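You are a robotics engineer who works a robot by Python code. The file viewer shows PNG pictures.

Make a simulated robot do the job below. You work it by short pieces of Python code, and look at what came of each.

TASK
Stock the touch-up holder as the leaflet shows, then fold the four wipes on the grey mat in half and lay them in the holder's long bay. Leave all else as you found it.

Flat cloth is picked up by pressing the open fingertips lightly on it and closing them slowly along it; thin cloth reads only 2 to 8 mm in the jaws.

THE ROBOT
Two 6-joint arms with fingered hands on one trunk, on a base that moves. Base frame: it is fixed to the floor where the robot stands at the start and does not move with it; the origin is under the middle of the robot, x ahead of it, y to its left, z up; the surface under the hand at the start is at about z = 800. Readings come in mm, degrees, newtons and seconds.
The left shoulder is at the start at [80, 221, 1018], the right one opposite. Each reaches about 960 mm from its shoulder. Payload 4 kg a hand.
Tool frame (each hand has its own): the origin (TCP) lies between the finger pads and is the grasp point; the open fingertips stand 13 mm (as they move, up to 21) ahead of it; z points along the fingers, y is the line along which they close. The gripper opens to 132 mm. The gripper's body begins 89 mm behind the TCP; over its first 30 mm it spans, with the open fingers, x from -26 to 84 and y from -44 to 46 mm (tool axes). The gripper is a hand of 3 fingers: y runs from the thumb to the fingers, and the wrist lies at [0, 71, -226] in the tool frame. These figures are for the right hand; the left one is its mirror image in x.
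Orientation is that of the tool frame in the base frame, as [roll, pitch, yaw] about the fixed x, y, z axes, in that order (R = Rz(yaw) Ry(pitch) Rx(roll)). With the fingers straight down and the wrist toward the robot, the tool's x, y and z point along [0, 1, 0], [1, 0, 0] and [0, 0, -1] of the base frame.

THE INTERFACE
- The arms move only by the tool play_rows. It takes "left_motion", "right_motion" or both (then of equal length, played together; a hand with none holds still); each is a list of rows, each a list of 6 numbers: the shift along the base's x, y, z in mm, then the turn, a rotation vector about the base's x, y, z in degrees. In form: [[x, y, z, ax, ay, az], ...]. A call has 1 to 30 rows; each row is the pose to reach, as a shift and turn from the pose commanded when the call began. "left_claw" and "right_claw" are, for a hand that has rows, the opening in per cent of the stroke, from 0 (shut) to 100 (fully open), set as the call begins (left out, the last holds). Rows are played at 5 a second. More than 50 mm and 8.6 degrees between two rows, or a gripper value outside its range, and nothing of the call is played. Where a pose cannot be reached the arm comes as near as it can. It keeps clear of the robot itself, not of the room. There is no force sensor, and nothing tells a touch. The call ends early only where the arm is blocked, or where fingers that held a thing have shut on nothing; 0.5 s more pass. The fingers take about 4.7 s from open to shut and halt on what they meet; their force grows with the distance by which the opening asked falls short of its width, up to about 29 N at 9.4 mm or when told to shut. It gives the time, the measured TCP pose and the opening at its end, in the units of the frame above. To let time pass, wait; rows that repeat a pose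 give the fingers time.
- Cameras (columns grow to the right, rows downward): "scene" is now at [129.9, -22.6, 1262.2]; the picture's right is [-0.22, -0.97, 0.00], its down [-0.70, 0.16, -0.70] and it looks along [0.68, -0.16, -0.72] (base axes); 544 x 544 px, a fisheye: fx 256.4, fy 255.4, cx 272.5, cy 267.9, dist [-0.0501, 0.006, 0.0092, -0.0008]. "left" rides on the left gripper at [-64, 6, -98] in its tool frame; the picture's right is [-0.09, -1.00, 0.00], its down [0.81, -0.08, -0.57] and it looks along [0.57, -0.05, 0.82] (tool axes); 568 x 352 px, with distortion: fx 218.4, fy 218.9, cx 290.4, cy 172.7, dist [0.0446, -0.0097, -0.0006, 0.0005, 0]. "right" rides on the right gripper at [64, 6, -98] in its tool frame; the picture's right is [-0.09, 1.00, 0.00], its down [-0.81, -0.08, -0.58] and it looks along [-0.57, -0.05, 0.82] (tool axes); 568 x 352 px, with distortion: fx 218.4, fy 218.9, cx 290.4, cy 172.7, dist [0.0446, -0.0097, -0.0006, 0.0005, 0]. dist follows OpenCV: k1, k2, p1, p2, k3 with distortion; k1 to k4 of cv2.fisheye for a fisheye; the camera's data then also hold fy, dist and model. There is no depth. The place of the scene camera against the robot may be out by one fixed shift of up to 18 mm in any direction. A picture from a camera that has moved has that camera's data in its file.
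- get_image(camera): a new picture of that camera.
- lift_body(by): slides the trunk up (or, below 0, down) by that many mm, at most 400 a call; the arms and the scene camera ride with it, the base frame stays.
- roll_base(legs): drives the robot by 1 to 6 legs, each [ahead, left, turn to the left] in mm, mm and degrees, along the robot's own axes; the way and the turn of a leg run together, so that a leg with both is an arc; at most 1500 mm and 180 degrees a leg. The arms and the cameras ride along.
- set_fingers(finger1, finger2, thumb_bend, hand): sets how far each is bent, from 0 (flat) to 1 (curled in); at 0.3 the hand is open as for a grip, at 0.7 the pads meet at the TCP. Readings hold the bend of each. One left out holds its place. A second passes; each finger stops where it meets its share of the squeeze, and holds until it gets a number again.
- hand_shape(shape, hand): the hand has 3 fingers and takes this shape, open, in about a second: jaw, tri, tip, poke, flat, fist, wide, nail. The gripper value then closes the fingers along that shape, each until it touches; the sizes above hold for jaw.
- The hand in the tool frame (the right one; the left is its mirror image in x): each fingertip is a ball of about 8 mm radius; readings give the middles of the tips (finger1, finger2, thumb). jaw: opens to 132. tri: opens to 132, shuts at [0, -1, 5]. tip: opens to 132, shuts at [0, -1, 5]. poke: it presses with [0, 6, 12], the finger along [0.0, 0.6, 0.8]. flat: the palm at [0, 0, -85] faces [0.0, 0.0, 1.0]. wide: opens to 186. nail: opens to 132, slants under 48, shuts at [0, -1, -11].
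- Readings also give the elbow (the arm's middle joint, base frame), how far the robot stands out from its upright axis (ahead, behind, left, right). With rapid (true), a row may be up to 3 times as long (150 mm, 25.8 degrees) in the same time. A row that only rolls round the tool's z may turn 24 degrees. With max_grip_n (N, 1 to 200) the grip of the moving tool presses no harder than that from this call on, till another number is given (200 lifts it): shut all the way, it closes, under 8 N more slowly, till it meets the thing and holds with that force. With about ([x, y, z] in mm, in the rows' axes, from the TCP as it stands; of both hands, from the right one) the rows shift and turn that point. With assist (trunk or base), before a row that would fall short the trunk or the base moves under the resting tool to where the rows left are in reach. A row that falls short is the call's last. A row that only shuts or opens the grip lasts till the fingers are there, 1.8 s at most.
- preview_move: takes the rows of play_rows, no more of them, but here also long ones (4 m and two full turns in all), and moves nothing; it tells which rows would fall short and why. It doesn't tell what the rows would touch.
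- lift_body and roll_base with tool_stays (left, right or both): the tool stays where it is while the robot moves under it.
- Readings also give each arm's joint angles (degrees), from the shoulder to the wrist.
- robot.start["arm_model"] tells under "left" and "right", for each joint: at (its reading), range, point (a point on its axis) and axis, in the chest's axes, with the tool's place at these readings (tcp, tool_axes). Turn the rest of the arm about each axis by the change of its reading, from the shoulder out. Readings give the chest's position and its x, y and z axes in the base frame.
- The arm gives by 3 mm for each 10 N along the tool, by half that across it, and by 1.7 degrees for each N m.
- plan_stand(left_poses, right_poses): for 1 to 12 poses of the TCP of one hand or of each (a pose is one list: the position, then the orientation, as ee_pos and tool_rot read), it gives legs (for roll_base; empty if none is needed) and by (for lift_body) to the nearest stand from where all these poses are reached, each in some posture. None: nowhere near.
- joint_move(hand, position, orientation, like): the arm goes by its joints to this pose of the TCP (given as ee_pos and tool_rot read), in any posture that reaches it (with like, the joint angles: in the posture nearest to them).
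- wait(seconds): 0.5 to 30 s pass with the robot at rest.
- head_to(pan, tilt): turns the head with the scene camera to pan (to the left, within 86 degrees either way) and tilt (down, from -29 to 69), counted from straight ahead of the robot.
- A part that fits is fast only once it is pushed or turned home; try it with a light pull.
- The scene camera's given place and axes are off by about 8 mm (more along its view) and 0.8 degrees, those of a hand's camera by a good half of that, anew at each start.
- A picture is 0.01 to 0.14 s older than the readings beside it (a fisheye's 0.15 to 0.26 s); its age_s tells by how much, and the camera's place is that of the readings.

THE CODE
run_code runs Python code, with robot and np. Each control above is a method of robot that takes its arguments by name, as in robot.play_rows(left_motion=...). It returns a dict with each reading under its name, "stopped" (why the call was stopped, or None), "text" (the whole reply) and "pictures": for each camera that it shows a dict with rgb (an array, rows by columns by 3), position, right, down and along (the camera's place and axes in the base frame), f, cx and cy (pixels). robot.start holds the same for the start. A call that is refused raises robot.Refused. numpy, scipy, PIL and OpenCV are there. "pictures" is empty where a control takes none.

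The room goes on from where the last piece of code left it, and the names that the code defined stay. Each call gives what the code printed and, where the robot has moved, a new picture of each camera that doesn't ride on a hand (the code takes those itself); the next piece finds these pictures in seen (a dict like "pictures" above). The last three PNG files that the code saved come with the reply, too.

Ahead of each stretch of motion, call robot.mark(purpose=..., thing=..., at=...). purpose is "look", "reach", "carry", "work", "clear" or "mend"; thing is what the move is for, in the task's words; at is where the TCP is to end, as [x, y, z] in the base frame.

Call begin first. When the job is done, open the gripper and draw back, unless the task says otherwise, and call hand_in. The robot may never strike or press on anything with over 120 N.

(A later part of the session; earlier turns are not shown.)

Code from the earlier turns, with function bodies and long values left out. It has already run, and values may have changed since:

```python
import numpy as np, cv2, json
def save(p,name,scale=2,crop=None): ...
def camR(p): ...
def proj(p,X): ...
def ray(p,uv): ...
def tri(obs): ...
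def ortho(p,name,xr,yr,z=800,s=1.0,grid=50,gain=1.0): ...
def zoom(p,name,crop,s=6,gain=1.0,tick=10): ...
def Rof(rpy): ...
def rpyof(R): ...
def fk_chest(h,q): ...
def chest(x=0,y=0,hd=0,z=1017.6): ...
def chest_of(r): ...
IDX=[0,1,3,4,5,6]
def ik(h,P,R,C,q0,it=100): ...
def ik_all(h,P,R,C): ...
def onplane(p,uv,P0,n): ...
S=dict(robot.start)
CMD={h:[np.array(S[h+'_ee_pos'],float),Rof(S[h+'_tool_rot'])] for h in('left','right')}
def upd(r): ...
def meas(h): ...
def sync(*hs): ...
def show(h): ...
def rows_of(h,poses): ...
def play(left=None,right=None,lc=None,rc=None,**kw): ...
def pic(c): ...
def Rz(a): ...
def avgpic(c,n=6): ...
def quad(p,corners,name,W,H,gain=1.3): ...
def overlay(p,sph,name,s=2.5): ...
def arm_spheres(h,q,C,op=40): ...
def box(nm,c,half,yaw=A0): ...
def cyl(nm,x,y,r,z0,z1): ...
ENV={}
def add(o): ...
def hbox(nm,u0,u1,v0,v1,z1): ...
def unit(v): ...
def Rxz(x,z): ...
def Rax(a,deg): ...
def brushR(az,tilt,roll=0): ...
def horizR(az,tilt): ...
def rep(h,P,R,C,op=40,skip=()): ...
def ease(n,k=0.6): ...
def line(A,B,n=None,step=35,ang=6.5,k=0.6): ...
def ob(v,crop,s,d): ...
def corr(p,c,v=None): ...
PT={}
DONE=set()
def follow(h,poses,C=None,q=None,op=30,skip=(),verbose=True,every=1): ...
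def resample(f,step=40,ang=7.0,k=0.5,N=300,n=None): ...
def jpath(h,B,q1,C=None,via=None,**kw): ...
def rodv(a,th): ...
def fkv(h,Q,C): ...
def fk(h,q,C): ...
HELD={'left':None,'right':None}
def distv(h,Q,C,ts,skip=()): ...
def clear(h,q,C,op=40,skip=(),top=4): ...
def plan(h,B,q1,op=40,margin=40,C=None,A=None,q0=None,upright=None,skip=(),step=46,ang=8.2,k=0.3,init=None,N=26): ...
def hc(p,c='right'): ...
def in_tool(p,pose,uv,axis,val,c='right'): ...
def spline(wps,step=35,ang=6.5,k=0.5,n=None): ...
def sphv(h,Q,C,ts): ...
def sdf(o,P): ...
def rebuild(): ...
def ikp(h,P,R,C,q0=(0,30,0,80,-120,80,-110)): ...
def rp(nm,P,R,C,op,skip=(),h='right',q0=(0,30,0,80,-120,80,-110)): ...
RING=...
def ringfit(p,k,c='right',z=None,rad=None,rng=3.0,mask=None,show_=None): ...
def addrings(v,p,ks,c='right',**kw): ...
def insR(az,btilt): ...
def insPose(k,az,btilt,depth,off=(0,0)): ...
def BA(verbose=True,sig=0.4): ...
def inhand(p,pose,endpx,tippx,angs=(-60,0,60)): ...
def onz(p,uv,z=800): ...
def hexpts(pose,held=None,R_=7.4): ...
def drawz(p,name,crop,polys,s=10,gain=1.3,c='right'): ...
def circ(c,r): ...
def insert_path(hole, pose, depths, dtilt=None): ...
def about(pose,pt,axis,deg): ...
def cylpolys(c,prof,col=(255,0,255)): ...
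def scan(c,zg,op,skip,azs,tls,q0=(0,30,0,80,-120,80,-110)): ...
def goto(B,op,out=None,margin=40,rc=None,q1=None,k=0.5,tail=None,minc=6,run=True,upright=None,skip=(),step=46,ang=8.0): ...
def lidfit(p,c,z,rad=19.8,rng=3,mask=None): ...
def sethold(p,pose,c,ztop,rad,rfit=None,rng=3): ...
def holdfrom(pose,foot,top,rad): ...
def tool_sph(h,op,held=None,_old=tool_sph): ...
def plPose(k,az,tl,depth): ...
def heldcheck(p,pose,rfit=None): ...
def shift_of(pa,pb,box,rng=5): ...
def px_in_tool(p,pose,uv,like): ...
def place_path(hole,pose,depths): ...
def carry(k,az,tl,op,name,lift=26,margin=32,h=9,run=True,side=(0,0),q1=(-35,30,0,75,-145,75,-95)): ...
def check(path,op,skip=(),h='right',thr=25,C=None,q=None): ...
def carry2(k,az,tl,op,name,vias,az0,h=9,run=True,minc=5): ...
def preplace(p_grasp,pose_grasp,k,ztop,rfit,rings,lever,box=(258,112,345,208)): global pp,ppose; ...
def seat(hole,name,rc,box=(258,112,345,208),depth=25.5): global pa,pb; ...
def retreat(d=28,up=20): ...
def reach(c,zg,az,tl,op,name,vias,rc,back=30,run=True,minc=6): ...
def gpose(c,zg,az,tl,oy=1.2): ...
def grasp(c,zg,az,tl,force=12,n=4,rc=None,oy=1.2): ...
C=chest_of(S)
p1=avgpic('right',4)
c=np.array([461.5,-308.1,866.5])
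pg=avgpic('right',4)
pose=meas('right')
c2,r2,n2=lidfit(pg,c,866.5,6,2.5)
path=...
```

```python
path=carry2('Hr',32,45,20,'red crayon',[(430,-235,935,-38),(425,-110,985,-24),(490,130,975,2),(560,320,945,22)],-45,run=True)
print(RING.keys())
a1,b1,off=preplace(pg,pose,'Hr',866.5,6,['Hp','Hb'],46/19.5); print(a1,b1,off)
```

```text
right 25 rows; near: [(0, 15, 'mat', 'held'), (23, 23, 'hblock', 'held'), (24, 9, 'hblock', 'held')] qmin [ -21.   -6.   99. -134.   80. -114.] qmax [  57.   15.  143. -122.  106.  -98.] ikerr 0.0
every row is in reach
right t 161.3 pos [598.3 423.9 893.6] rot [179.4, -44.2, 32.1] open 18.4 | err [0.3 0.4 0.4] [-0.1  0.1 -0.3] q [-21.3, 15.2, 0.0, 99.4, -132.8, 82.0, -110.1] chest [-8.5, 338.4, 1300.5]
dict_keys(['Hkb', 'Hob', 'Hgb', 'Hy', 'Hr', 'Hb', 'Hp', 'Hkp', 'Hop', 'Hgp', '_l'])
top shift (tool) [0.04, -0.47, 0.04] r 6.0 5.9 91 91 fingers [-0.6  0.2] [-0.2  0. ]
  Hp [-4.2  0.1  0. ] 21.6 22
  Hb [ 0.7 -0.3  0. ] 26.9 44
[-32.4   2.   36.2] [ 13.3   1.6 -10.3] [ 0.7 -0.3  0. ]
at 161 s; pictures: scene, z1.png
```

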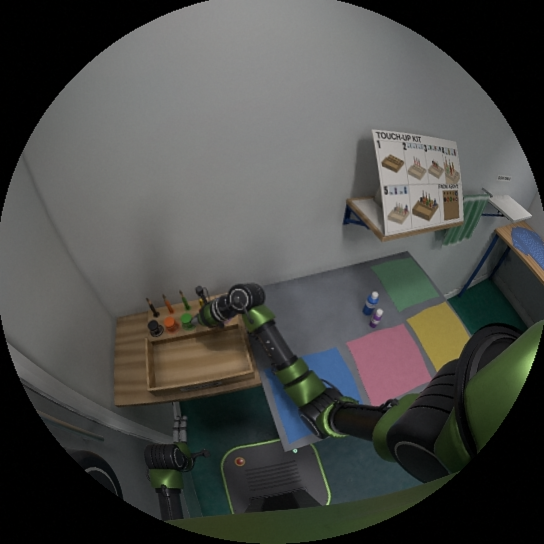

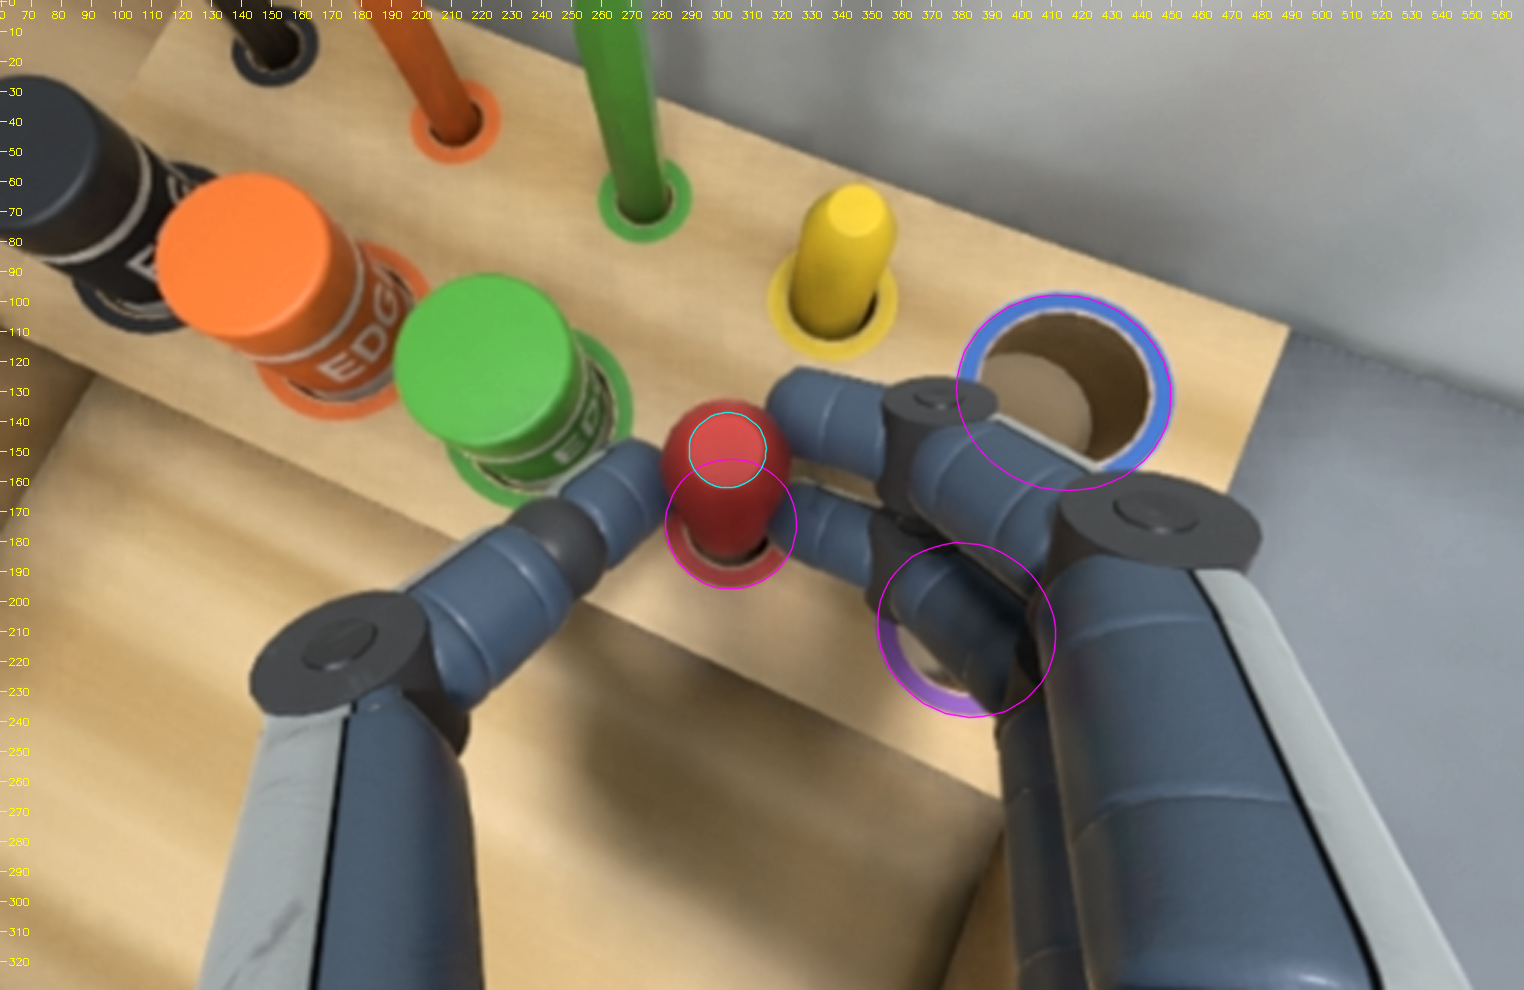

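```python
HELD['right']=(a1,b1,10.5)
ok=seat(PT['Hr']+np.array([0.3,-0.1,0]),'red crayon',24,(278,132,322,170),23.5); print(ok)
if ok:
    add(cyl('rcr_in',PT['Hr'][0],PT['Hr'][1],10.5,836,875)); DONE.add('rcr')
    zoom(pb,'z1.png',(150,40,480,260),4,1.3,10)
```

```text
foot-hole [ 0.  -0.   9.4] lean [-0.1  0.9]
right t 162.6 pos [598.1 422.4 879.6] rot [-179.6, -44.8, 31.4] open 18.4 | err [ 0.  -0.4  0.8] [-0.1 -0.1 -0.3] q [-20.9, 14.1, 0.0, 98.0, -131.5, 80.1, -112.4] chest [-8.5, 338.3, 1300.5]
entered? shift (array([0., 0.]), 0.99) give 0.4
right t 163.7 pos [597.9 422.2 861.2] rot [-179.6, -44.8, 31.4] open 18.4 | err [-0.2 -0.6  0.9] [-0.1 -0.1 -0.3] q [-20.8, 13.4, 0.0, 95.8, -131.1, 78.2, -114.6] chest [-8.5, 338.3, 1300.5]
right t 164.9 pos [598.1 422.2 861.4] rot [-179.6, -44.8, 31.4] open 31.3 | err [ 0.  -0.6  1.1] [-0.1 -0.1 -0.3] q [-20.8, 13.4, 0.0, 95.8, -131.1, 78.2, -114.6] chest [-8.6, 338.3, 1300.5]
True
at 165 s; pictures: scene, z1.png
```

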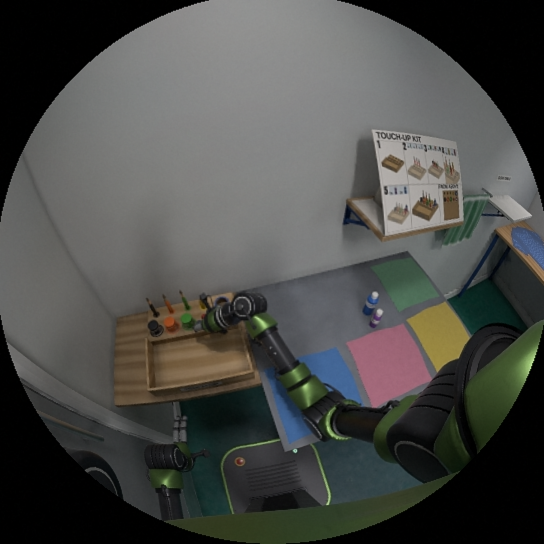

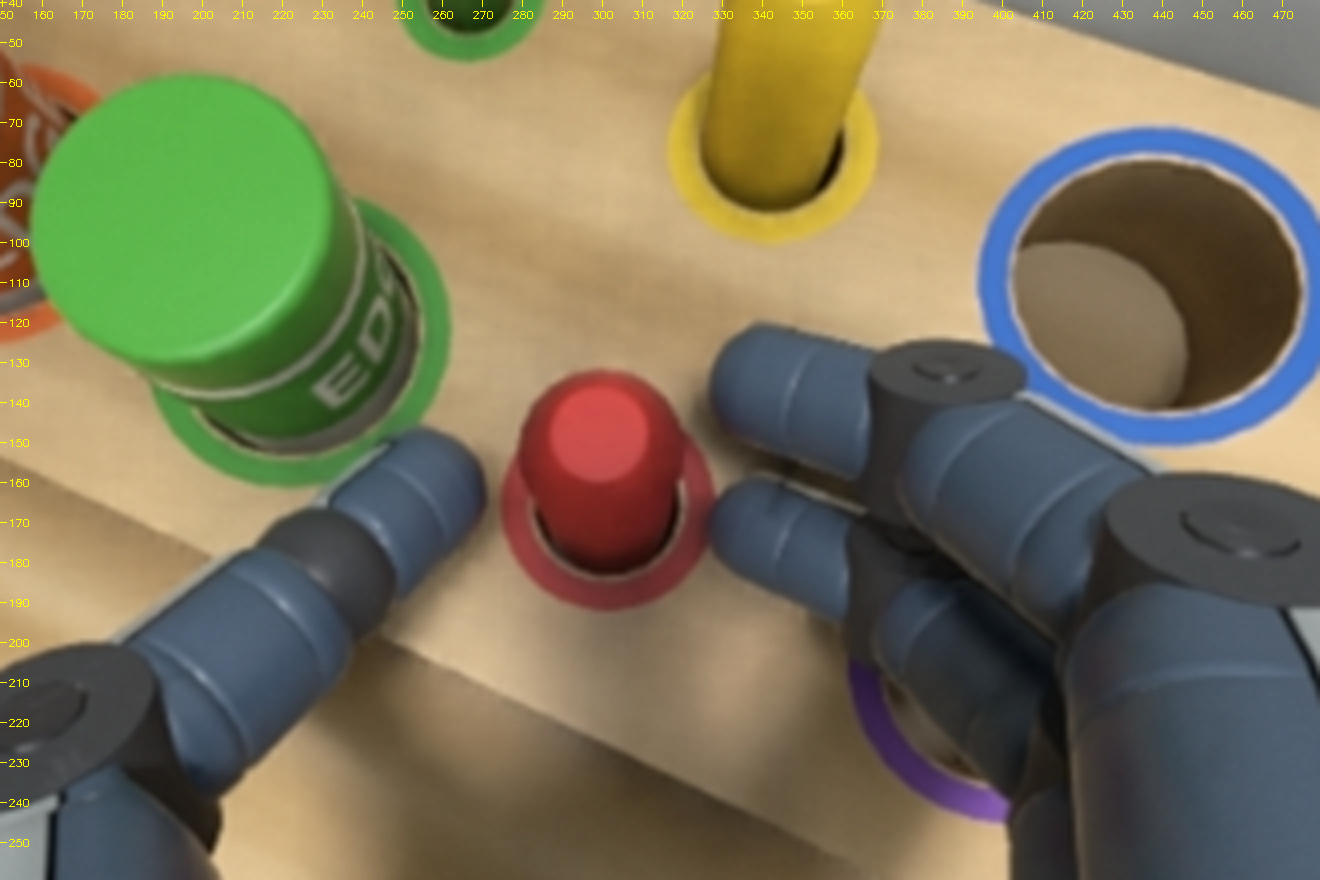

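```python
ENV['pbot']=cyl('pbot',*PT['pbot'][:2],14.5,801,866); add(cyl('pbot2',*PT['pbot'][:2],10.5,801,884))
C=chest_of(S)
for zg in (856,862):
    print(zg); scan(PT['bbot'],zg,54,('bbot','bbot2'),(-90,-75,-60,-45,-30,-15,0,15),(45,55),q0=[45,8,0,100,-131,79,-116])
print(p1.keys())
zoom(p1,'z1.png',(0,0,284,200),5,1.2,10)
```

```text
856
   -90 45 [  13.    2.  118. -164.   68.  -32.] e205 [(44, 'mat', 'f2'), (122, 'pbot', 'f1')]
   -75 45 [  19.   -1.  115. -164.   58.  -51.] e107 [(29, 'mat', 'f2'), (49, 'pbot', 'f1')]
   -60 45 [  26.   -3.  115. -164.   57.  -75.] e0 [(-18, 'pbot2', 'f2'), (-12, 'pbot', 'f2')]
   -45 45 [  34.   -3.  115. -145.   66.  -97.] e0 [(-10, 'pbot2', 'f2'), (-6, 'pbot', 'f2')]
   -30 45 [  41.   -0.  112. -132.   80. -113.] e0 [(1, 'pbot2', 'f2'), (7, 'pbot', 'f2')]
   -15 45 [  46.    5.  107. -124.   94. -125.] e0 [(14, 'pbot2', 'f2'), (20, 'pbot', 'f2')]
   0 45 [  48.   11.   99. -119.  108. -135.] e0 [(25, 'pbot2', 'thumb'), (33, 'pbot', 'thumb')]
   15 45 [  50.   17.   90. -118.  115. -145.] e24 [(14, 'pbot2', 'thumb'), (24, 'pbot', 'thumb')]
   -90 55 [  18.    6.  114. -164.   71.  -33.] e149 [(43, 'mat', 'f2'), (82, 'pbot', 'f1')]
   -75 55 [  23.    3.  114. -164.   66.  -51.] e64 [(21, 'pbot', 'f1'), (21, 'pbot2', 'f1')]
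   -60 55 [  29.    2.  114. -160.   69.  -71.] e0 [(-13, 'pbot2', 'f2'), (-10, 'pbot', 'f2')]
   -45 55 [  35.    3.  113. -145.   78.  -89.] e0 [(-5, 'pbot2', 'f2'), (-1, 'pbot', 'f2')]
   -30 55 [  40.    5.  110. -135.   89. -103.] e0 [(8, 'pbot2', 'f2'), (10, 'pbot', 'f2')]
   -15 55 [  43.   10.  105. -128.  101. -115.] e0 [(21, 'pbot2', 'f2'), (23, 'pbot', 'f2')]
   0 55 [  46.   15.   98. -124.  113. -126.] e0 [(33, 'pbot2', 'thumb'), (36, 'pbot', 'f2')]
   15 55 [  46.   20.   90. -124.  115. -138.] e43 [(30, 'pbot2', 'thumb'), (39, 'pbot', 'thumb')]
862
   -90 45 [  13.    3.  118. -164.   69.  -33.] e205 [(50, 'mat', 'f2'), (122, 'pbot', 'f1')]
   -75 45 [  19.   -1.  116. -164.   59.  -51.] e108 [(35, 'mat', 'f2'), (50, 'pbot', 'f1')]
   -60 45 [  26.   -3.  116. -164.   58.  -75.] e0 [(-15, 'pbot2', 'f2'), (-8, 'pbot', 'f2')]
   -45 45 [  34.   -3.  116. -145.   67.  -96.] e0 [(-8, 'pbot2', 'f2'), (-1, 'pbot', 'f2')]
   -30 45 [  41.    0.  113. -132.   80. -112.] e0 [(5, 'pbot2', 'f2'), (9, 'pbot', 'f2')]
   -15 45 [  46.    5.  107. -124.   95. -124.] e0 [(18, 'pbot2', 'f2'), (22, 'pbot', 'f2')]
   0 45 [  48.   11.  100. -119.  108. -134.] e0 [(29, 'pbot2', 'thumb'), (35, 'pbot', 'f2')]
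   15 45 [  50.   18.   90. -118.  115. -144.] e26 [(19, 'pbot2', 'thumb'), (29, 'pbot', 'thumb')]
   -90 55 [  18.    6.  115. -164.   72.  -33.] e149 [(49, 'mat', 'f2'), (82, 'pbot', 'f1')]
   -75 55 [  23.    4.  114. -164.   67.  -51.] e64 [(23, 'pbot', 'f1'), (23, 'pbot2', 'f1')]
   -60 55 [  29.    2.  115. -160.   70.  -71.] e0 [(-13, 'pbot2', 'f2'), (-4, 'pbot', 'f2')]
   -45 55 [  35.    3.  114. -145.   79.  -88.] e0 [(-3, 'pbot2', 'f2'), (1, 'pbot', 'f2')]
   -30 55 [  40.    6.  111. -135.   90. -102.] e0 [(11, 'pbot2', 'f2'), (13, 'pbot', 'f2')]
   -15 55 [  43.   10.  105. -128.  102. -114.] e0 [(24, 'pbot2', 'f2'), (25, 'pbot', 'f2')]
   0 55 [  46.   15.   99. -124.  113. -125.] e0 [(36, 'pbot2', 'f2'), (37, 'pbot', 'f2')]
   15 55 [  47.   21.   90. -123.  115. -137.] e46 [(36, 'pbot2', 'thumb'), (45, 'pbot', 'thumb')]
dict_keys(['position', 'right', 'down', 'along', 'f', 'cx', 'cy', 'fy', 'dist', 'model', 'age_s', 'rgb', 'sd'])
at 165 s; pictures: z1.png
```

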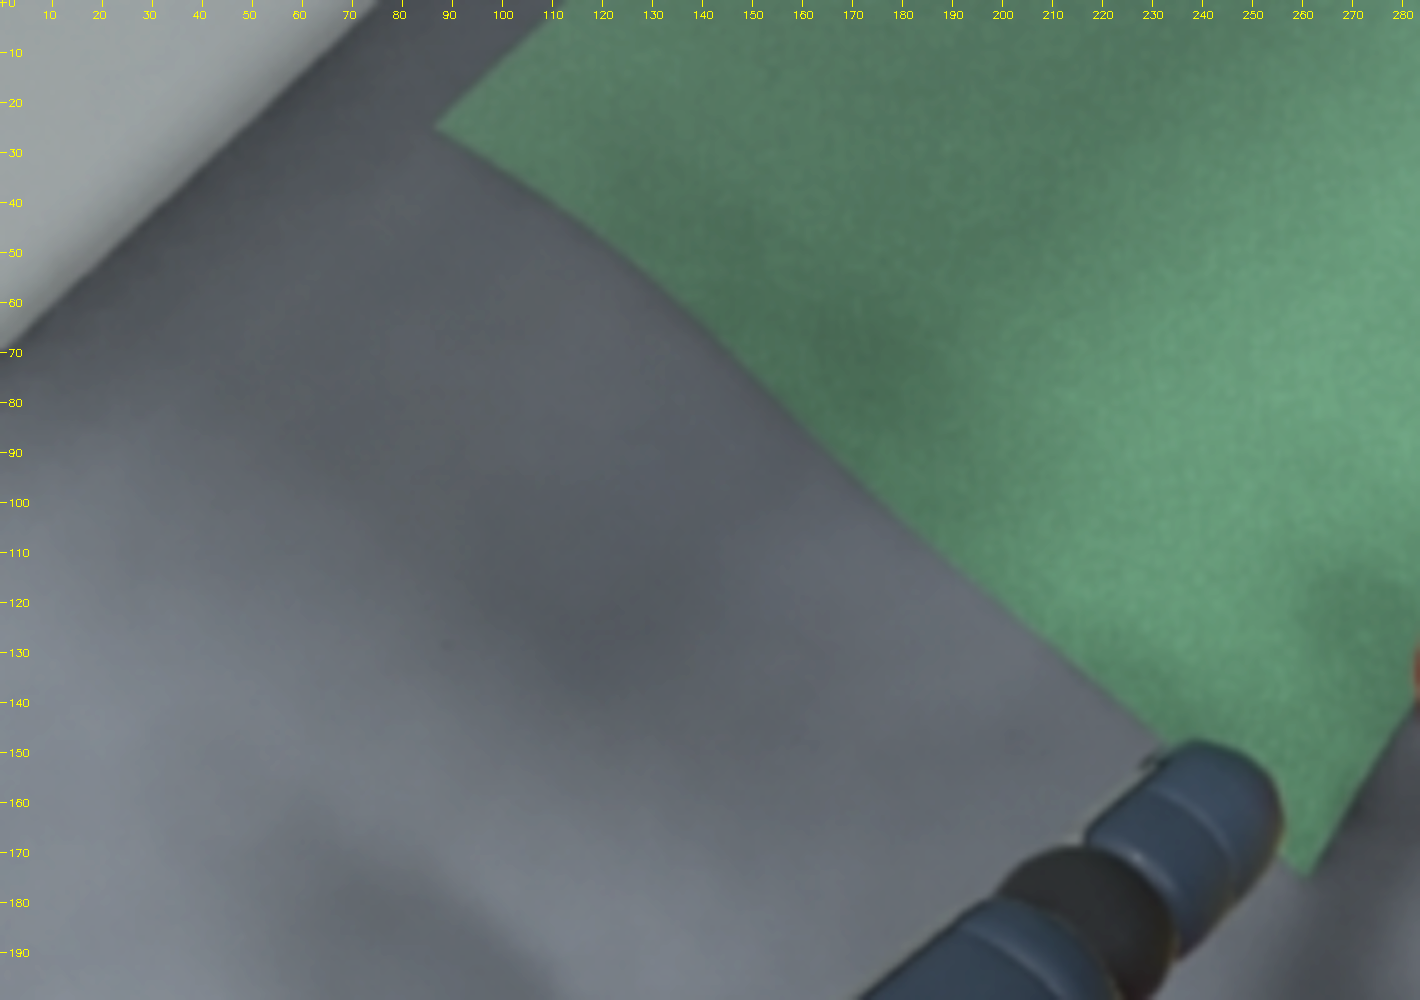

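```python
ENV['bbot2']=cyl('bbot2',*PT['bbot'][:2],19.5,801,880)
path=reach(PT['bbot'],860,-12,45,62,'blue bottle',[(545,300,935,20,43),(495,80,955,0,43),(478,-55,950,-7,42)],rc=47,back=48,run=False)
follow('right',path,op=62,every=2)
GP=gpose(PT['bbot'],860,-12,45); q,_=follow('right',path,op=62,verbose=False); follow('right',line(path[-1],GP,n=5,k=0.8),q=q,op=62)
```

```text
right 2 rows; near: [(0, 12, 'gpot_in', 'thumb')] qmin [ -21.   13.   98. -131.   80. -113.] qmax [ -20.   13.  103. -131.   83. -110.] ikerr 0.0
right 17 rows; near: [(14, 20, 'pbot2', 'f2'), (15, 11, 'pbot2', 'f2'), (16, 17, 'pbot2', 'f2')] qmin [ -19.   -7.  108. -133.   85. -123.] qmax [  50.   11.  136. -117.  106. -104.] ikerr 0.0
every row is in reach
NOT RUN
0 [592. 420. 876.] [ -21.   13.   98. -131.   80. -113.] e0.0 dq3 [(12, 'gpot_in', 'thumb'), (18, 'rcr_in', 'f1'), (20, 'hblock', 'f2')]
2 [573. 399. 915.] [ -19.   11.  108. -132.   85. -108.] e0.0 dq5 [(42, 'rcr_in', 'thumb'), (52, 'gpot_in', 'thumb'), (57, 'hright', 'f2')]
4 [555. 340. 932.] [ -14.    5.  118. -133.   86. -105.] e0.0 dq5 [(52, 'hright', 'f2'), (76, 'hblock', 'f2'), (76, 'rcr_in', 'thumb')]
6 [536. 264. 937.] [  -6.   -2.  127. -133.   86. -104.] e0.0 dq4 [(66, 'hright', 'thumb'), (80, 'mat', 'elbow'), (98, 'hblock', 'thumb')]
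8 [515. 181. 945.] [   5.   -6.  133. -131.   90. -105.] e0.0 dq6 [(91, 'mat', 'elbow'), (110, 'hright', 'thumb'), (140, 'hblock', 'thumb')]
10 [497.  96. 953.] [  19.   -7.  136. -126.   95. -107.] e0.0 dq7 [(91, 'mat', 'elbow'), (182, 'pbot2', 'f2'), (183, 'hright', 'thumb')]
12 [488.  14. 959.] [  33.   -5.  134. -122.  101. -109.] e0.0 dq6 [(82, 'mat', 'elbow'), (115, 'pbot2', 'f2'), (117, 'bbot', 'f2')]
14 [478. -56. 950.] [  43.   -2.  129. -118.  104. -115.] e0.0 dq5 [(56, 'pbot2', 'f2'), (63, 'bbot', 'f2'), (69, 'pbot', 'f2')]
16 [ 473. -107.  924.] [  49.    1.  121. -117.  106. -122.] e0.0 dq4 [(20, 'pbot2', 'f2'), (33, 'bbot', 'f1'), (38, 'pbot', 'f2')]
18 [ 486. -137.  902.] [  50.    3.  115. -120.  102. -123.] e0.0 dq3 [(17, 'pbot2', 'f2'), (23, 'pbot', 'f2'), (26, 'bbot', 'f1')]
0 [ 490. -137.  898.] [  49.    3.  114. -120.  101. -124.] e0.1 dq1 [(19, 'pbot2', 'f2'), (22, 'pbot', 'f2'), (24, 'bbot', 'f1')]
1 [ 498. -139.  888.] [  48.    4.  112. -121.  100. -124.] e0.0 dq2 [(16, 'bbot2', 'f1'), (21, 'bbot', 'f1'), (21, 'pbot2', 'f2')]
2 [ 508. -141.  877.] [  47.    5.  109. -122.   99. -125.] e0.0 dq3 [(10, 'bbot2', 'f1'), (18, 'bbot', 'f1'), (24, 'pbot', 'f2')]
3 [ 516. -143.  868.] [  47.    5.  107. -122.   98. -126.] e0.0 dq2 [(10, 'bbot2', 'f1'), (19, 'bbot', 'f1'), (22, 'pbot2', 'f2')]
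4 [ 520. -144.  863.] [  46.    6.  106. -123.   97. -126.] e0.1 dq1 [(11, 'bbot2', 'f2'), (19, 'bbot', 'f2'), (20, 'pbot2', 'f2')]
at 165 s; pictures: scene
```

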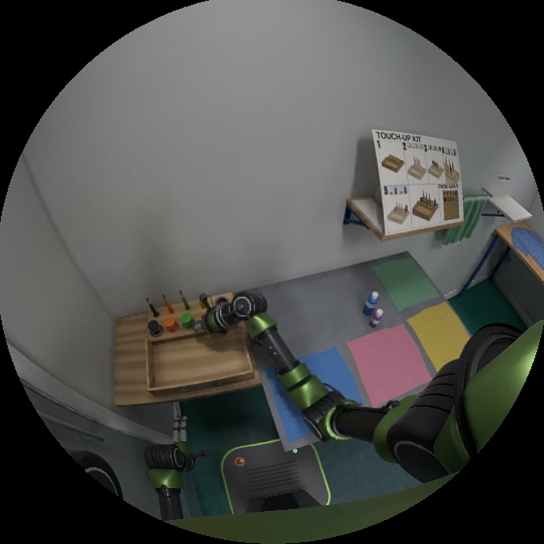

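```python
def reach2(c,zg,az,tl,op,name,vias,rc,back=30,up=5,run=True,minc=8):
    GP=gpose(c,zg,az,tl); PG=(GP[0]-GP[1][:,2]*back+[0,0,up],horizR(az,tl-1)); P0=CMD['right']; o=retreat()[-1]
    wps=[P0,o]+[(np.array(v[:3],float),horizR(v[3],v[4])) for v in vias]+[PG]
    path=spline(wps,step=46,ang=8,k=0.55)
    robot.mark(purpose='reach',thing=name,at=list(map(float,GP[0])))
    q=follow('right',path[:2],op=op,verbose=False)[0]; check(path[:2],op); m,bad=check(path[2:],op,q=q)
    pv=robot.preview_move(right_motion=rows_of('right',path[:30]))['text'].split('\n')[0]; print(pv)
    if run and m>=minc and bad<1 and 'every row' in pv: play(right=path,rc=rc); show('right')
    else: print('NOT RUN')
    return path
path=reach2(PT['bbot'],860,-12,45,62,'blue bottle',[(545,300,935,20,43),(495,80,960,0,43),(480,-60,962,-7,42),(480,-125,937,-11,43)],rc=47,back=48,up=10,minc=15)
p1=avgpic('right',4)
c1,r1,n1=lidfit(p1,PT['bbot'],903.7,11,3); print(c1,r1,n1)
drawz(p1,'z1.png',(200,60,420,330),cylpolys(PT['bbot'],[(19.5,801.3),(19.5,876),(10.5,903.7)])+cylpolys(PT['pbot'],[(14.3,801.3),(14.3,858),(10.5,884)])+[(circ(c1,r1),(0,255,255))],s=4,gain=1.1)
```

```text
right 2 rows; near: [(0, 12, 'gpot_in', 'thumb')] qmin [ -21.   13.   98. -131.   80. -113.] qmax [ -20.   13.  103. -131.   83. -110.] ikerr 0.0
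right 17 rows; near: [(16, 19, 'pbot2', 'f2')] qmin [ -19.   -7.  108. -133.   85. -121.] qmax [  50.   11.  136. -117.  106. -104.] ikerr 0.0
every row is in reach
right t 169.7 pos [ 485.9 -137.5  908.2] rot [179.9, -46.0, -12.3] open 61.6 | err [-0.6 -0.9  1.1] [-0.1  0.  -0.4] q [49.5, 3.5, 0.0, 116.3, -119.9, 103.0, -121.0] chest [-9.2, 337.0, 1300.5]
[ 522.3 -145.7  903.7] 10.797091758332371 85
at 170 s; pictures: scene, z1.png
```

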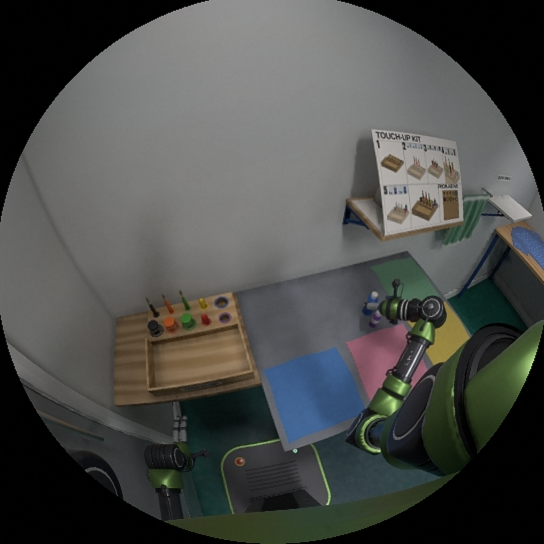

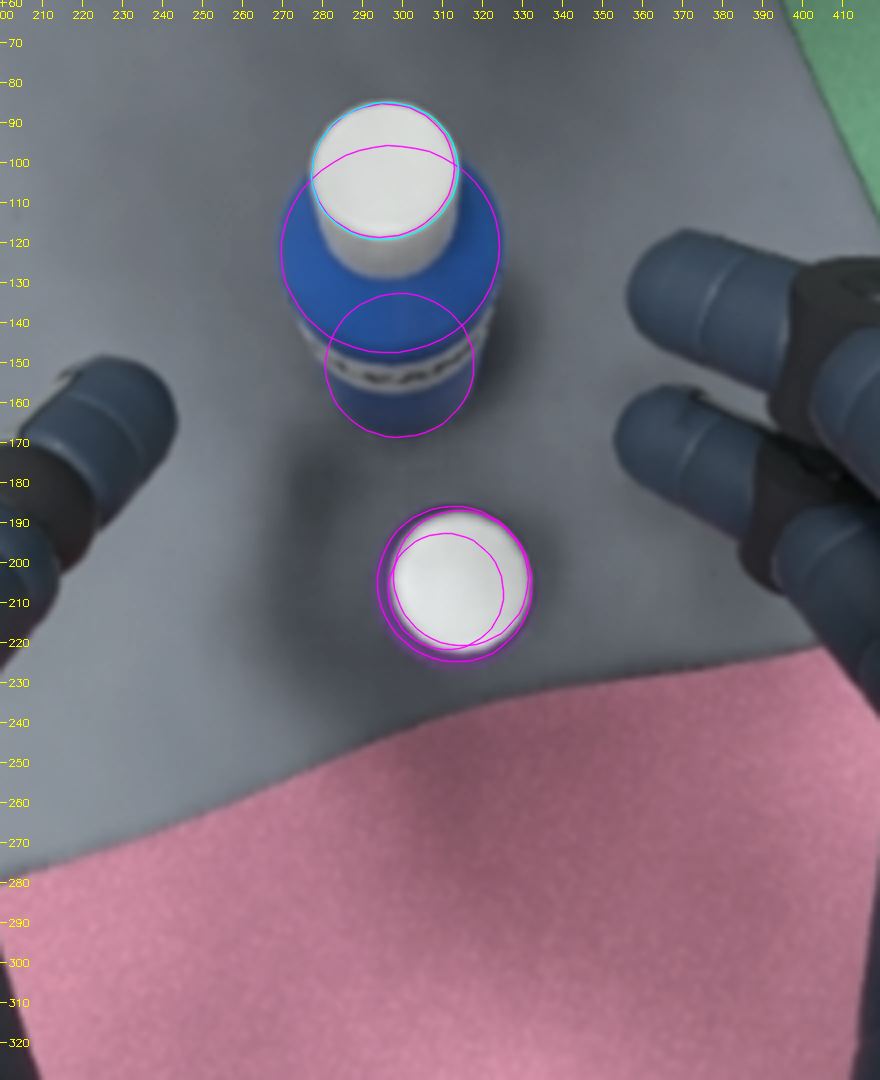

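```python
cp,rp,_=lidfit(p1,PT['pbot'],884,10.8,2); print(cp,rp)
c=np.array([522.4,-145.6,903.7])
GP=grasp(c,857,-12,45,14,n=5,rc=41)
pg=avgpic('right',4); pose=meas('right')
c2,r2,n2=lidfit(pg,c,903.7,10.8,2.5); print(c2,r2,n2)
drawz(pg,'z1.png',(200,60,420,330),cylpolys(c,[(19.5,801.3),(19.5,876),(10.8,903.7)])+[(circ(c2,r2),(0,255,255))],s=4,gain=1.1)
```

```text
[ 462.3 -139.7  884. ] 10.827524720061437
right t 172.6 pos [ 519.9 -143.7  859.9] rot [-180.0, -44.7, -12.4] open 34.6 | err [-0.1 -0.6  0.6] [ 0.1  0.3 -0.4] q [46.1, 5.6, 0.0, 105.9, -122.8, 96.8, -125.9] chest [-9.0, 336.8, 1300.5]
[[11.9, 25.4, 4.0], [-12.3, 26.5, 5.5], [0.3, -25.2, 3.0]]
[ 521.2 -144.8  903.7] 10.915882074188687 88
at 173 s; pictures: scene, z1.png
```

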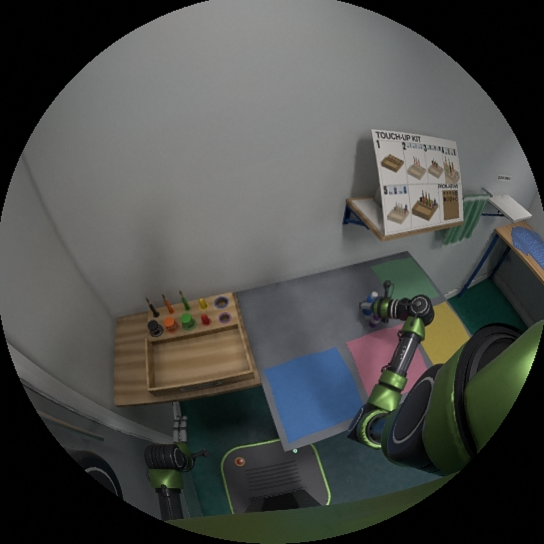

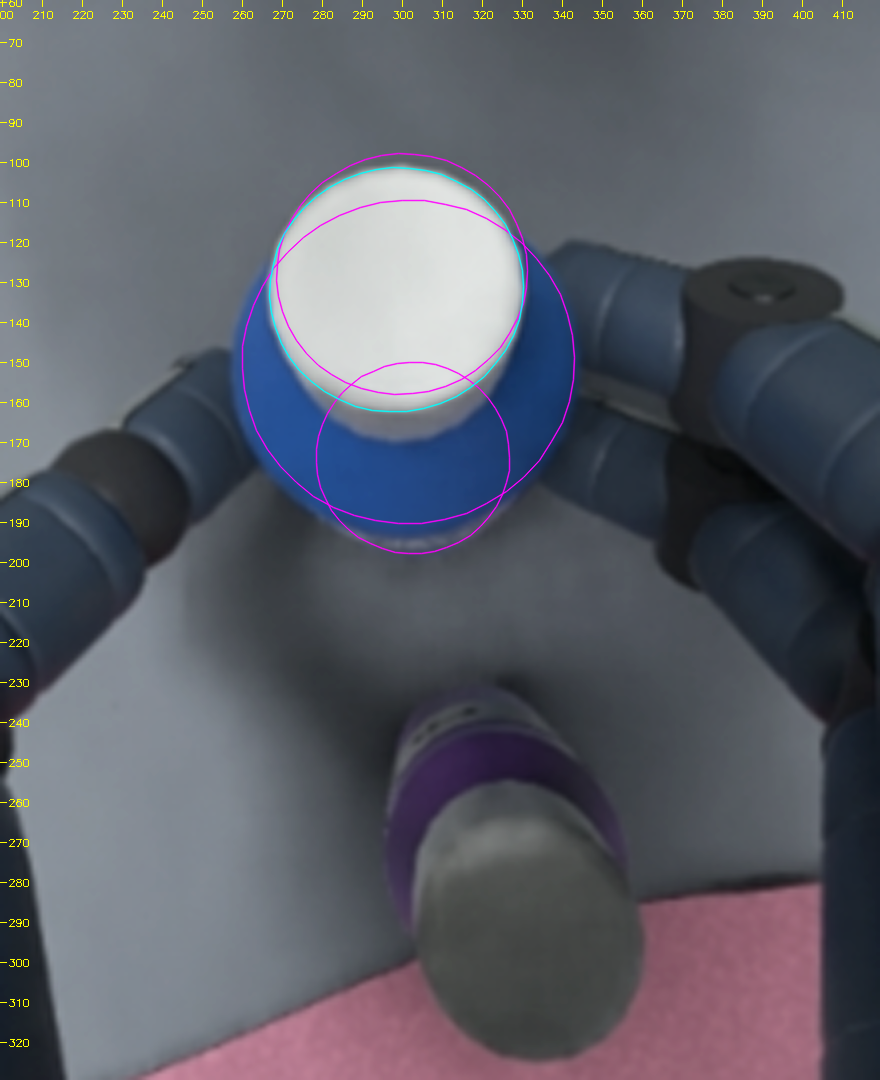

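```python
holdfrom(pose,c2+[0.2,-0.15,0],c2,19.5); del ENV['bbot']; del ENV['bbot2']
for az in (10,18,26,32):
    P=plPose('Hb',az,45,24); q,e=ik('right',*P,C,[-21,15,0,99,-132,82,-111]); print(az,np.round(q[IDX]),clear('right',q,C,50,('hblock',),4))
path=carry2('Hb',22,45,36,'blue bottle',[(535,-100,940,-8),(570,60,965,3),(630,250,960,15)],-12,run=False)
follow('right',path,op=36,every=2)
```

```text
(array([-40. ,   0.9,  42.9]), array([ 31.9,   0.8, -30.1]), 19.5)
10 [ -18.   17.   92. -142.   66. -101.] [(10, 'ycr_in', 'thumb'), (17, 'side', 'held'), (25, 'rcr_in', 'thumb'), (36, 'wall', 'f1')]
18 [ -16.   18.   90. -135.   72. -109.] [(14, 'ycr_in', 'thumb'), (17, 'side', 'held'), (24, 'rcr_in', 'thumb'), (32, 'wall', 'f1')]
26 [ -13.   20.   87. -130.   79. -117.] [(16, 'ycr_in', 'thumb'), (17, 'side', 'held'), (25, 'rcr_in', 'thumb'), (28, 'wall', 'f1')]
32 [ -12.   22.   85. -127.   84. -122.] [(17, 'side', 'held'), (19, 'ycr_in', 'thumb'), (25, 'wall', 'f1'), (26, 'rcr_in', 'thumb')]
right 18 rows; near: [(0, 15, 'mat', 'held'), (16, 23, 'hblock', 'held'), (17, 9, 'hblock', 'held')] qmin [ -14.    6.   93. -134.   79. -124.] qmax [  46.   21.  123. -121.  104. -102.] ikerr 0.0
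every row is in reach
NOT RUN
0 [ 520. -144.  876.] [  46.    6.  107. -122.   98. -124.] e0.0 dq2 [(15, 'mat', 'held'), (22, 'pbot2', 'f2'), (24, 'pbot', 'f2')]
2 [ 526. -126.  919.] [  44.    8.  113. -121.  102. -118.] e0.0 dq4 [(34, 'pbot', 'held'), (36, 'pbot2', 'held'), (59, 'mat', 'held')]
4 [543. -71. 954.] [  38.    9.  118. -121.  104. -111.] e0.0 dq4 [(47, 'shelf', 'cam'), (67, 'br1c', 'cam'), (77, 'pbot2', 'held')]
6 [560.   8. 966.] [  28.    8.  122. -123.  103. -107.] e0.0 dq5 [(82, 'mat', 'elbow'), (98, 'shelf', 'cam'), (109, 'br1c', 'cam')]
8 [578.  96. 964.] [  16.    8.  122. -126.   99. -104.] e0.0 dq6 [(80, 'mat', 'elbow'), (112, 'shelf', 'wrist'), (143, 'br1c', 'wrist')]
10 [603. 182. 962.] [   4.   10.  119. -130.   94. -102.] e0.0 dq6 [(85, 'mat', 'elbow'), (113, 'wall', 'f1'), (121, 'hright', 'held')]
12 [634. 258. 960.] [  -5.   15.  111. -133.   90. -102.] e0.0 dq4 [(75, 'hblock', 'held'), (76, 'hright', 'held'), (77, 'wall', 'f1')]
14 [661. 319. 949.] [ -11.   20.  102. -134.   86. -104.] e0.0 dq5 [(45, 'wall', 'f1'), (55, 'hblock', 'held'), (80, 'hright', 'held')]
16 [670. 353. 917.] [ -14.   21.   95. -134.   81. -108.] e0.0 dq3 [(23, 'hblock', 'held'), (33, 'wall', 'f1'), (43, 'ycr_in', 'held')]
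17 [670. 362. 903.] [ -14.   21.   93. -134.   79. -109.] e0.0 dq2 [(9, 'hblock', 'held'), (30, 'ycr_in', 'thumb'), (32, 'wall', 'f1')]
at 173 s; pictures: scene
```

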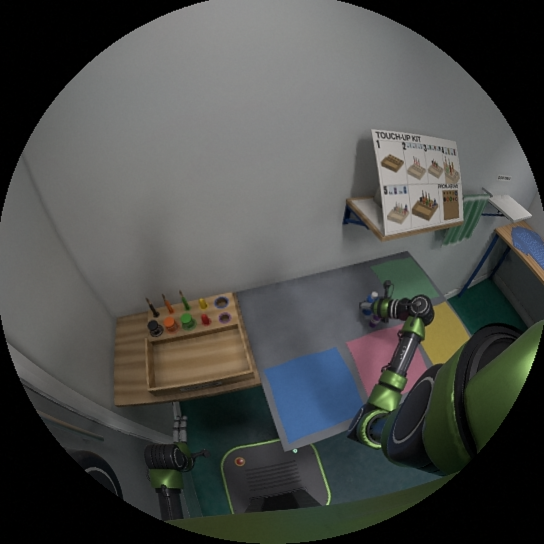

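```python
path=carry2('Hb',22,45,36,'blue bottle',[(533,-103,934,-8),(570,60,958,3),(630,250,958,15)],-12,run=True)
a1,b1,off=preplace(pg,pose,'Hb',903.7,10.9,['Hp','Hy','Hr'],56/47); print(a1,b1,off)
ps=avgpic('scene',4)
foot=ppose[0]+ppose[1]@a1; top=ppose[0]+ppose[1]@b1; print(foot,top)
drawz(ps,'z2.png',(195,270,255,330),[(circ(foot,19.5),(255,0,255)),(circ(top,10.9),(255,0,255)),(circ(PT['Hb'],RING['Hb'][1]),(0,255,255))],s=14,gain=1.5,c='scene')
```

```text
right 18 rows; near: [(0, 15, 'mat', 'held'), (16, 23, 'hblock', 'held'), (17, 9, 'hblock', 'held')] qmin [ -14.    6.   93. -134.   79. -124.] qmax [  46.   21.  122. -121.  104. -102.] ikerr 0.0
every row is in reach
right t 177.5 pos [670.3 361.4 904.4] rot [179.7, -44.6, 21.8] open 34.2 | err [-0.1 -0.3  1.1] [-0.2 -0.1 -0.4] q [-14.5, 20.3, 0.0, 93.6, -134.1, 79.0, -108.8] chest [-8.2, 338.2, 1300.5]
top shift (tool) [-0.26, 0.46, -0.26] r 10.9 10.9 88 85 fingers [-0.6  0. ] [0.2 0.2]
  Hp [-0.2  0.3  0. ] 21.9 72
  Hy [-1.6 -1.9  0. ] 18.5 12
  Hr [1.5 1.9 0. ] 15.1 13
[-39.7   0.1  43.2] [ 31.6   1.2 -30.3] [-0.2  0.3  0. ]
[672.3 361.9 845.8] [671.8 360.9 948.2]
at 177 s; pictures: scene, z1.png, z2.png
```

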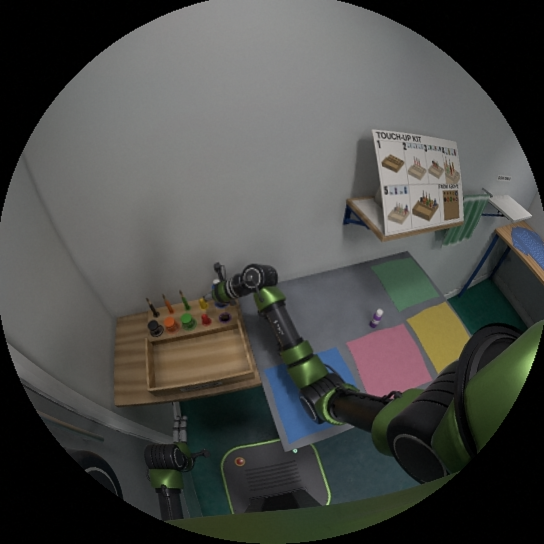

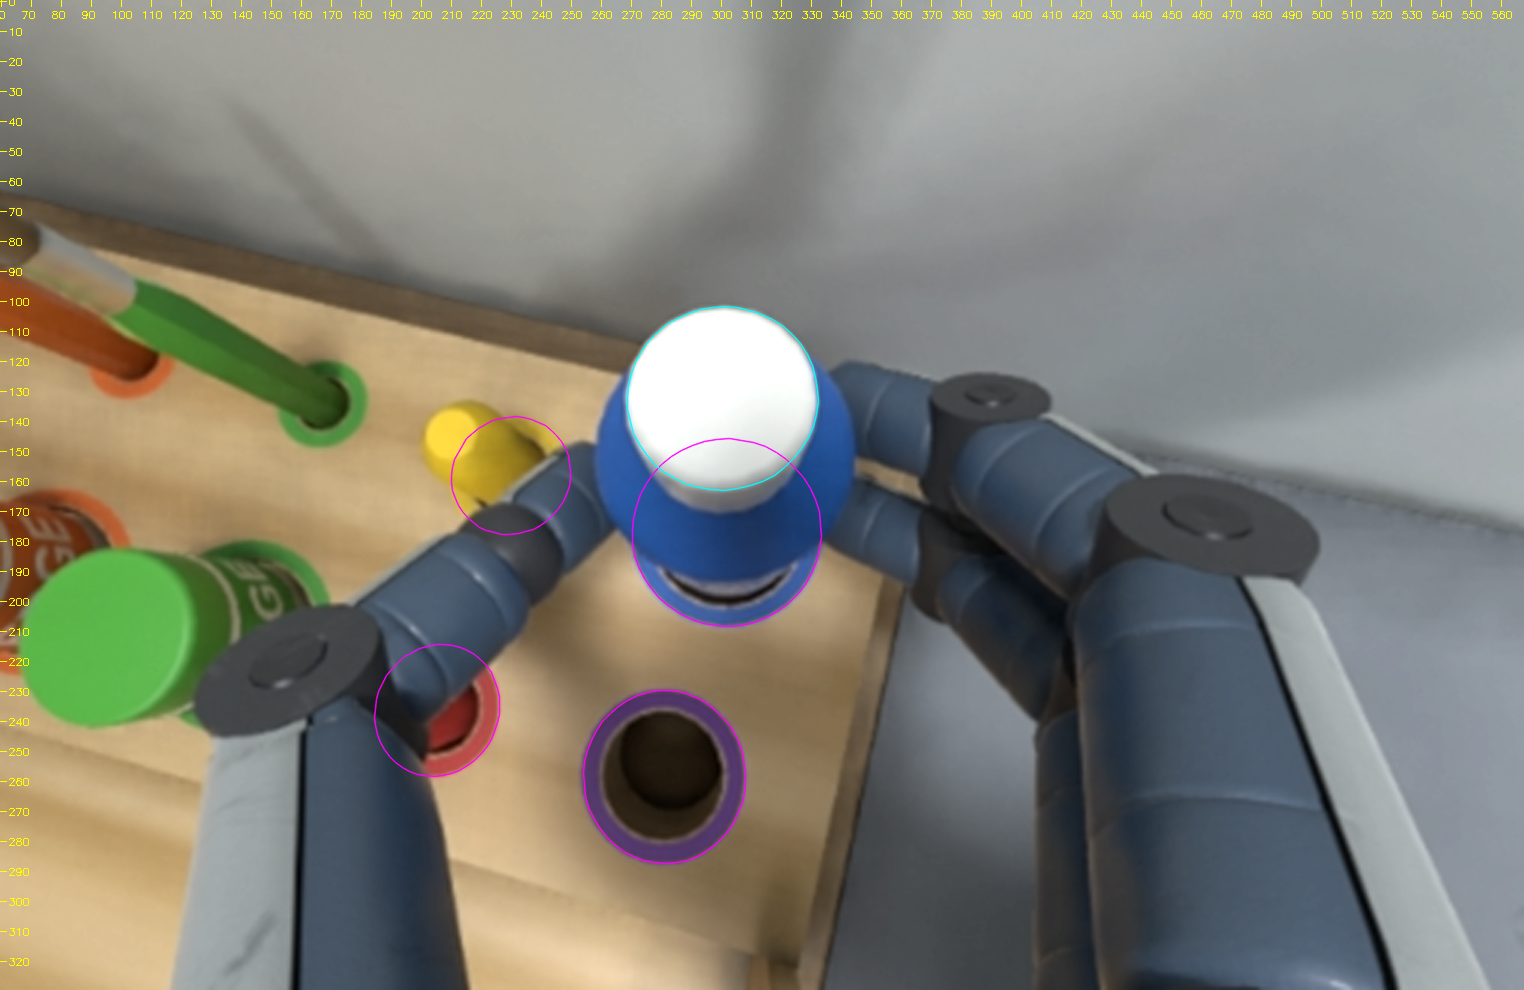

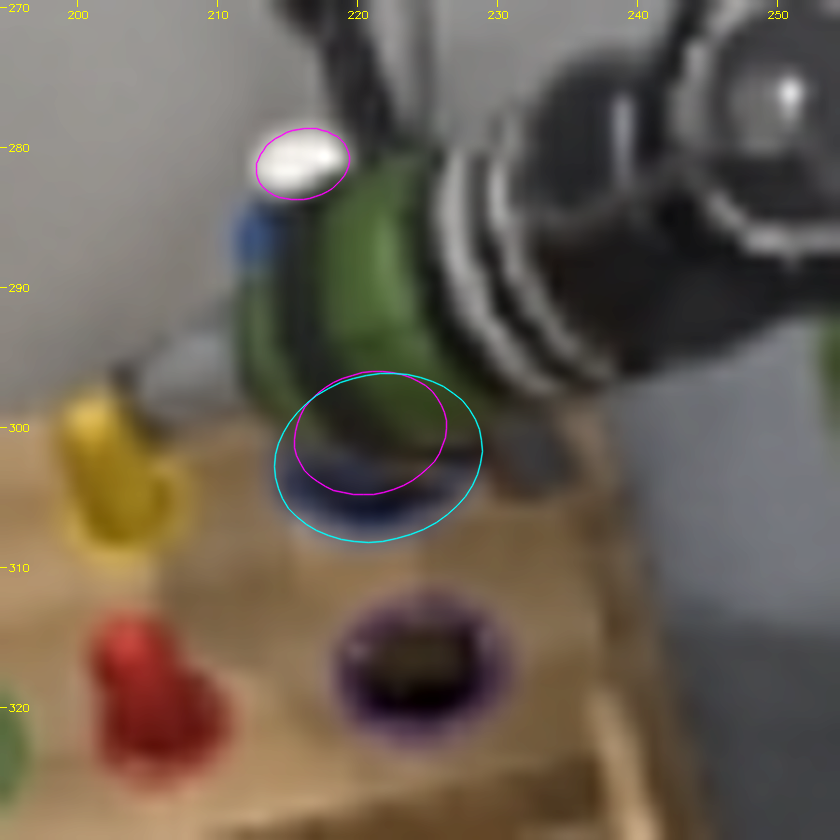

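```python
HELD['right']=(a1,b1,19.5)
ok=seat(PT['Hb']+np.array([0,0.1,0]),'blue bottle',37,(255,98,348,195),25.0); print(ok)
if ok:
    add(cyl('bbot_in',PT['Hb'][0],PT['Hb'][1],19.5,836,888)); add(cyl('bbot_in2',PT['Hb'][0],PT['Hb'][1],11,836,912)); DONE.add('bbot')
    zoom(pb,'z1.png',(150,40,480,300),4,1.1,10); print(shift_of(pa,pb,(255,98,348,195)))
```

```text
foot-hole [ 0.1  0.2 10.1] lean [-0.3 -0.6]
right t 178.8 pos [670.8 362.2 889.1] rot [179.0, -44.2, 22.3] open 34.2 | err [0.2 0.1 0.9] [-0.3 -0.2 -0.4] q [-14.7, 19.9, 0.0, 91.8, -134.4, 77.7, -110.2] chest [-8.2, 338.3, 1300.5]
entered? shift (array([0., 0.]), 0.87) give -0.2
right t 180.0 pos [670.6 361.4 869.1] rot [179.2, -44.2, 22.2] open 35.3 | err [-0.  -0.7  0.9] [-0.2 -0.2 -0.4] q [-14.7, 19.1, 0.0, 89.5, -133.8, 75.6, -112.4] chest [-8.2, 338.2, 1300.5]
right t 181.2 pos [670.5 361.5 869.4] rot [179.0, -44.2, 22.3] open 48.2 | err [-0.1 -0.6  1.2] [-0.3 -0.2 -0.4] q [-14.7, 19.1, 0.0, 89.6, -133.8, 75.6, -112.4] chest [-8.3, 338.2, 1300.5]
True
(array([ 0.4, -1.2]), 0.5)
at 181 s; pictures: scene, z1.png
```

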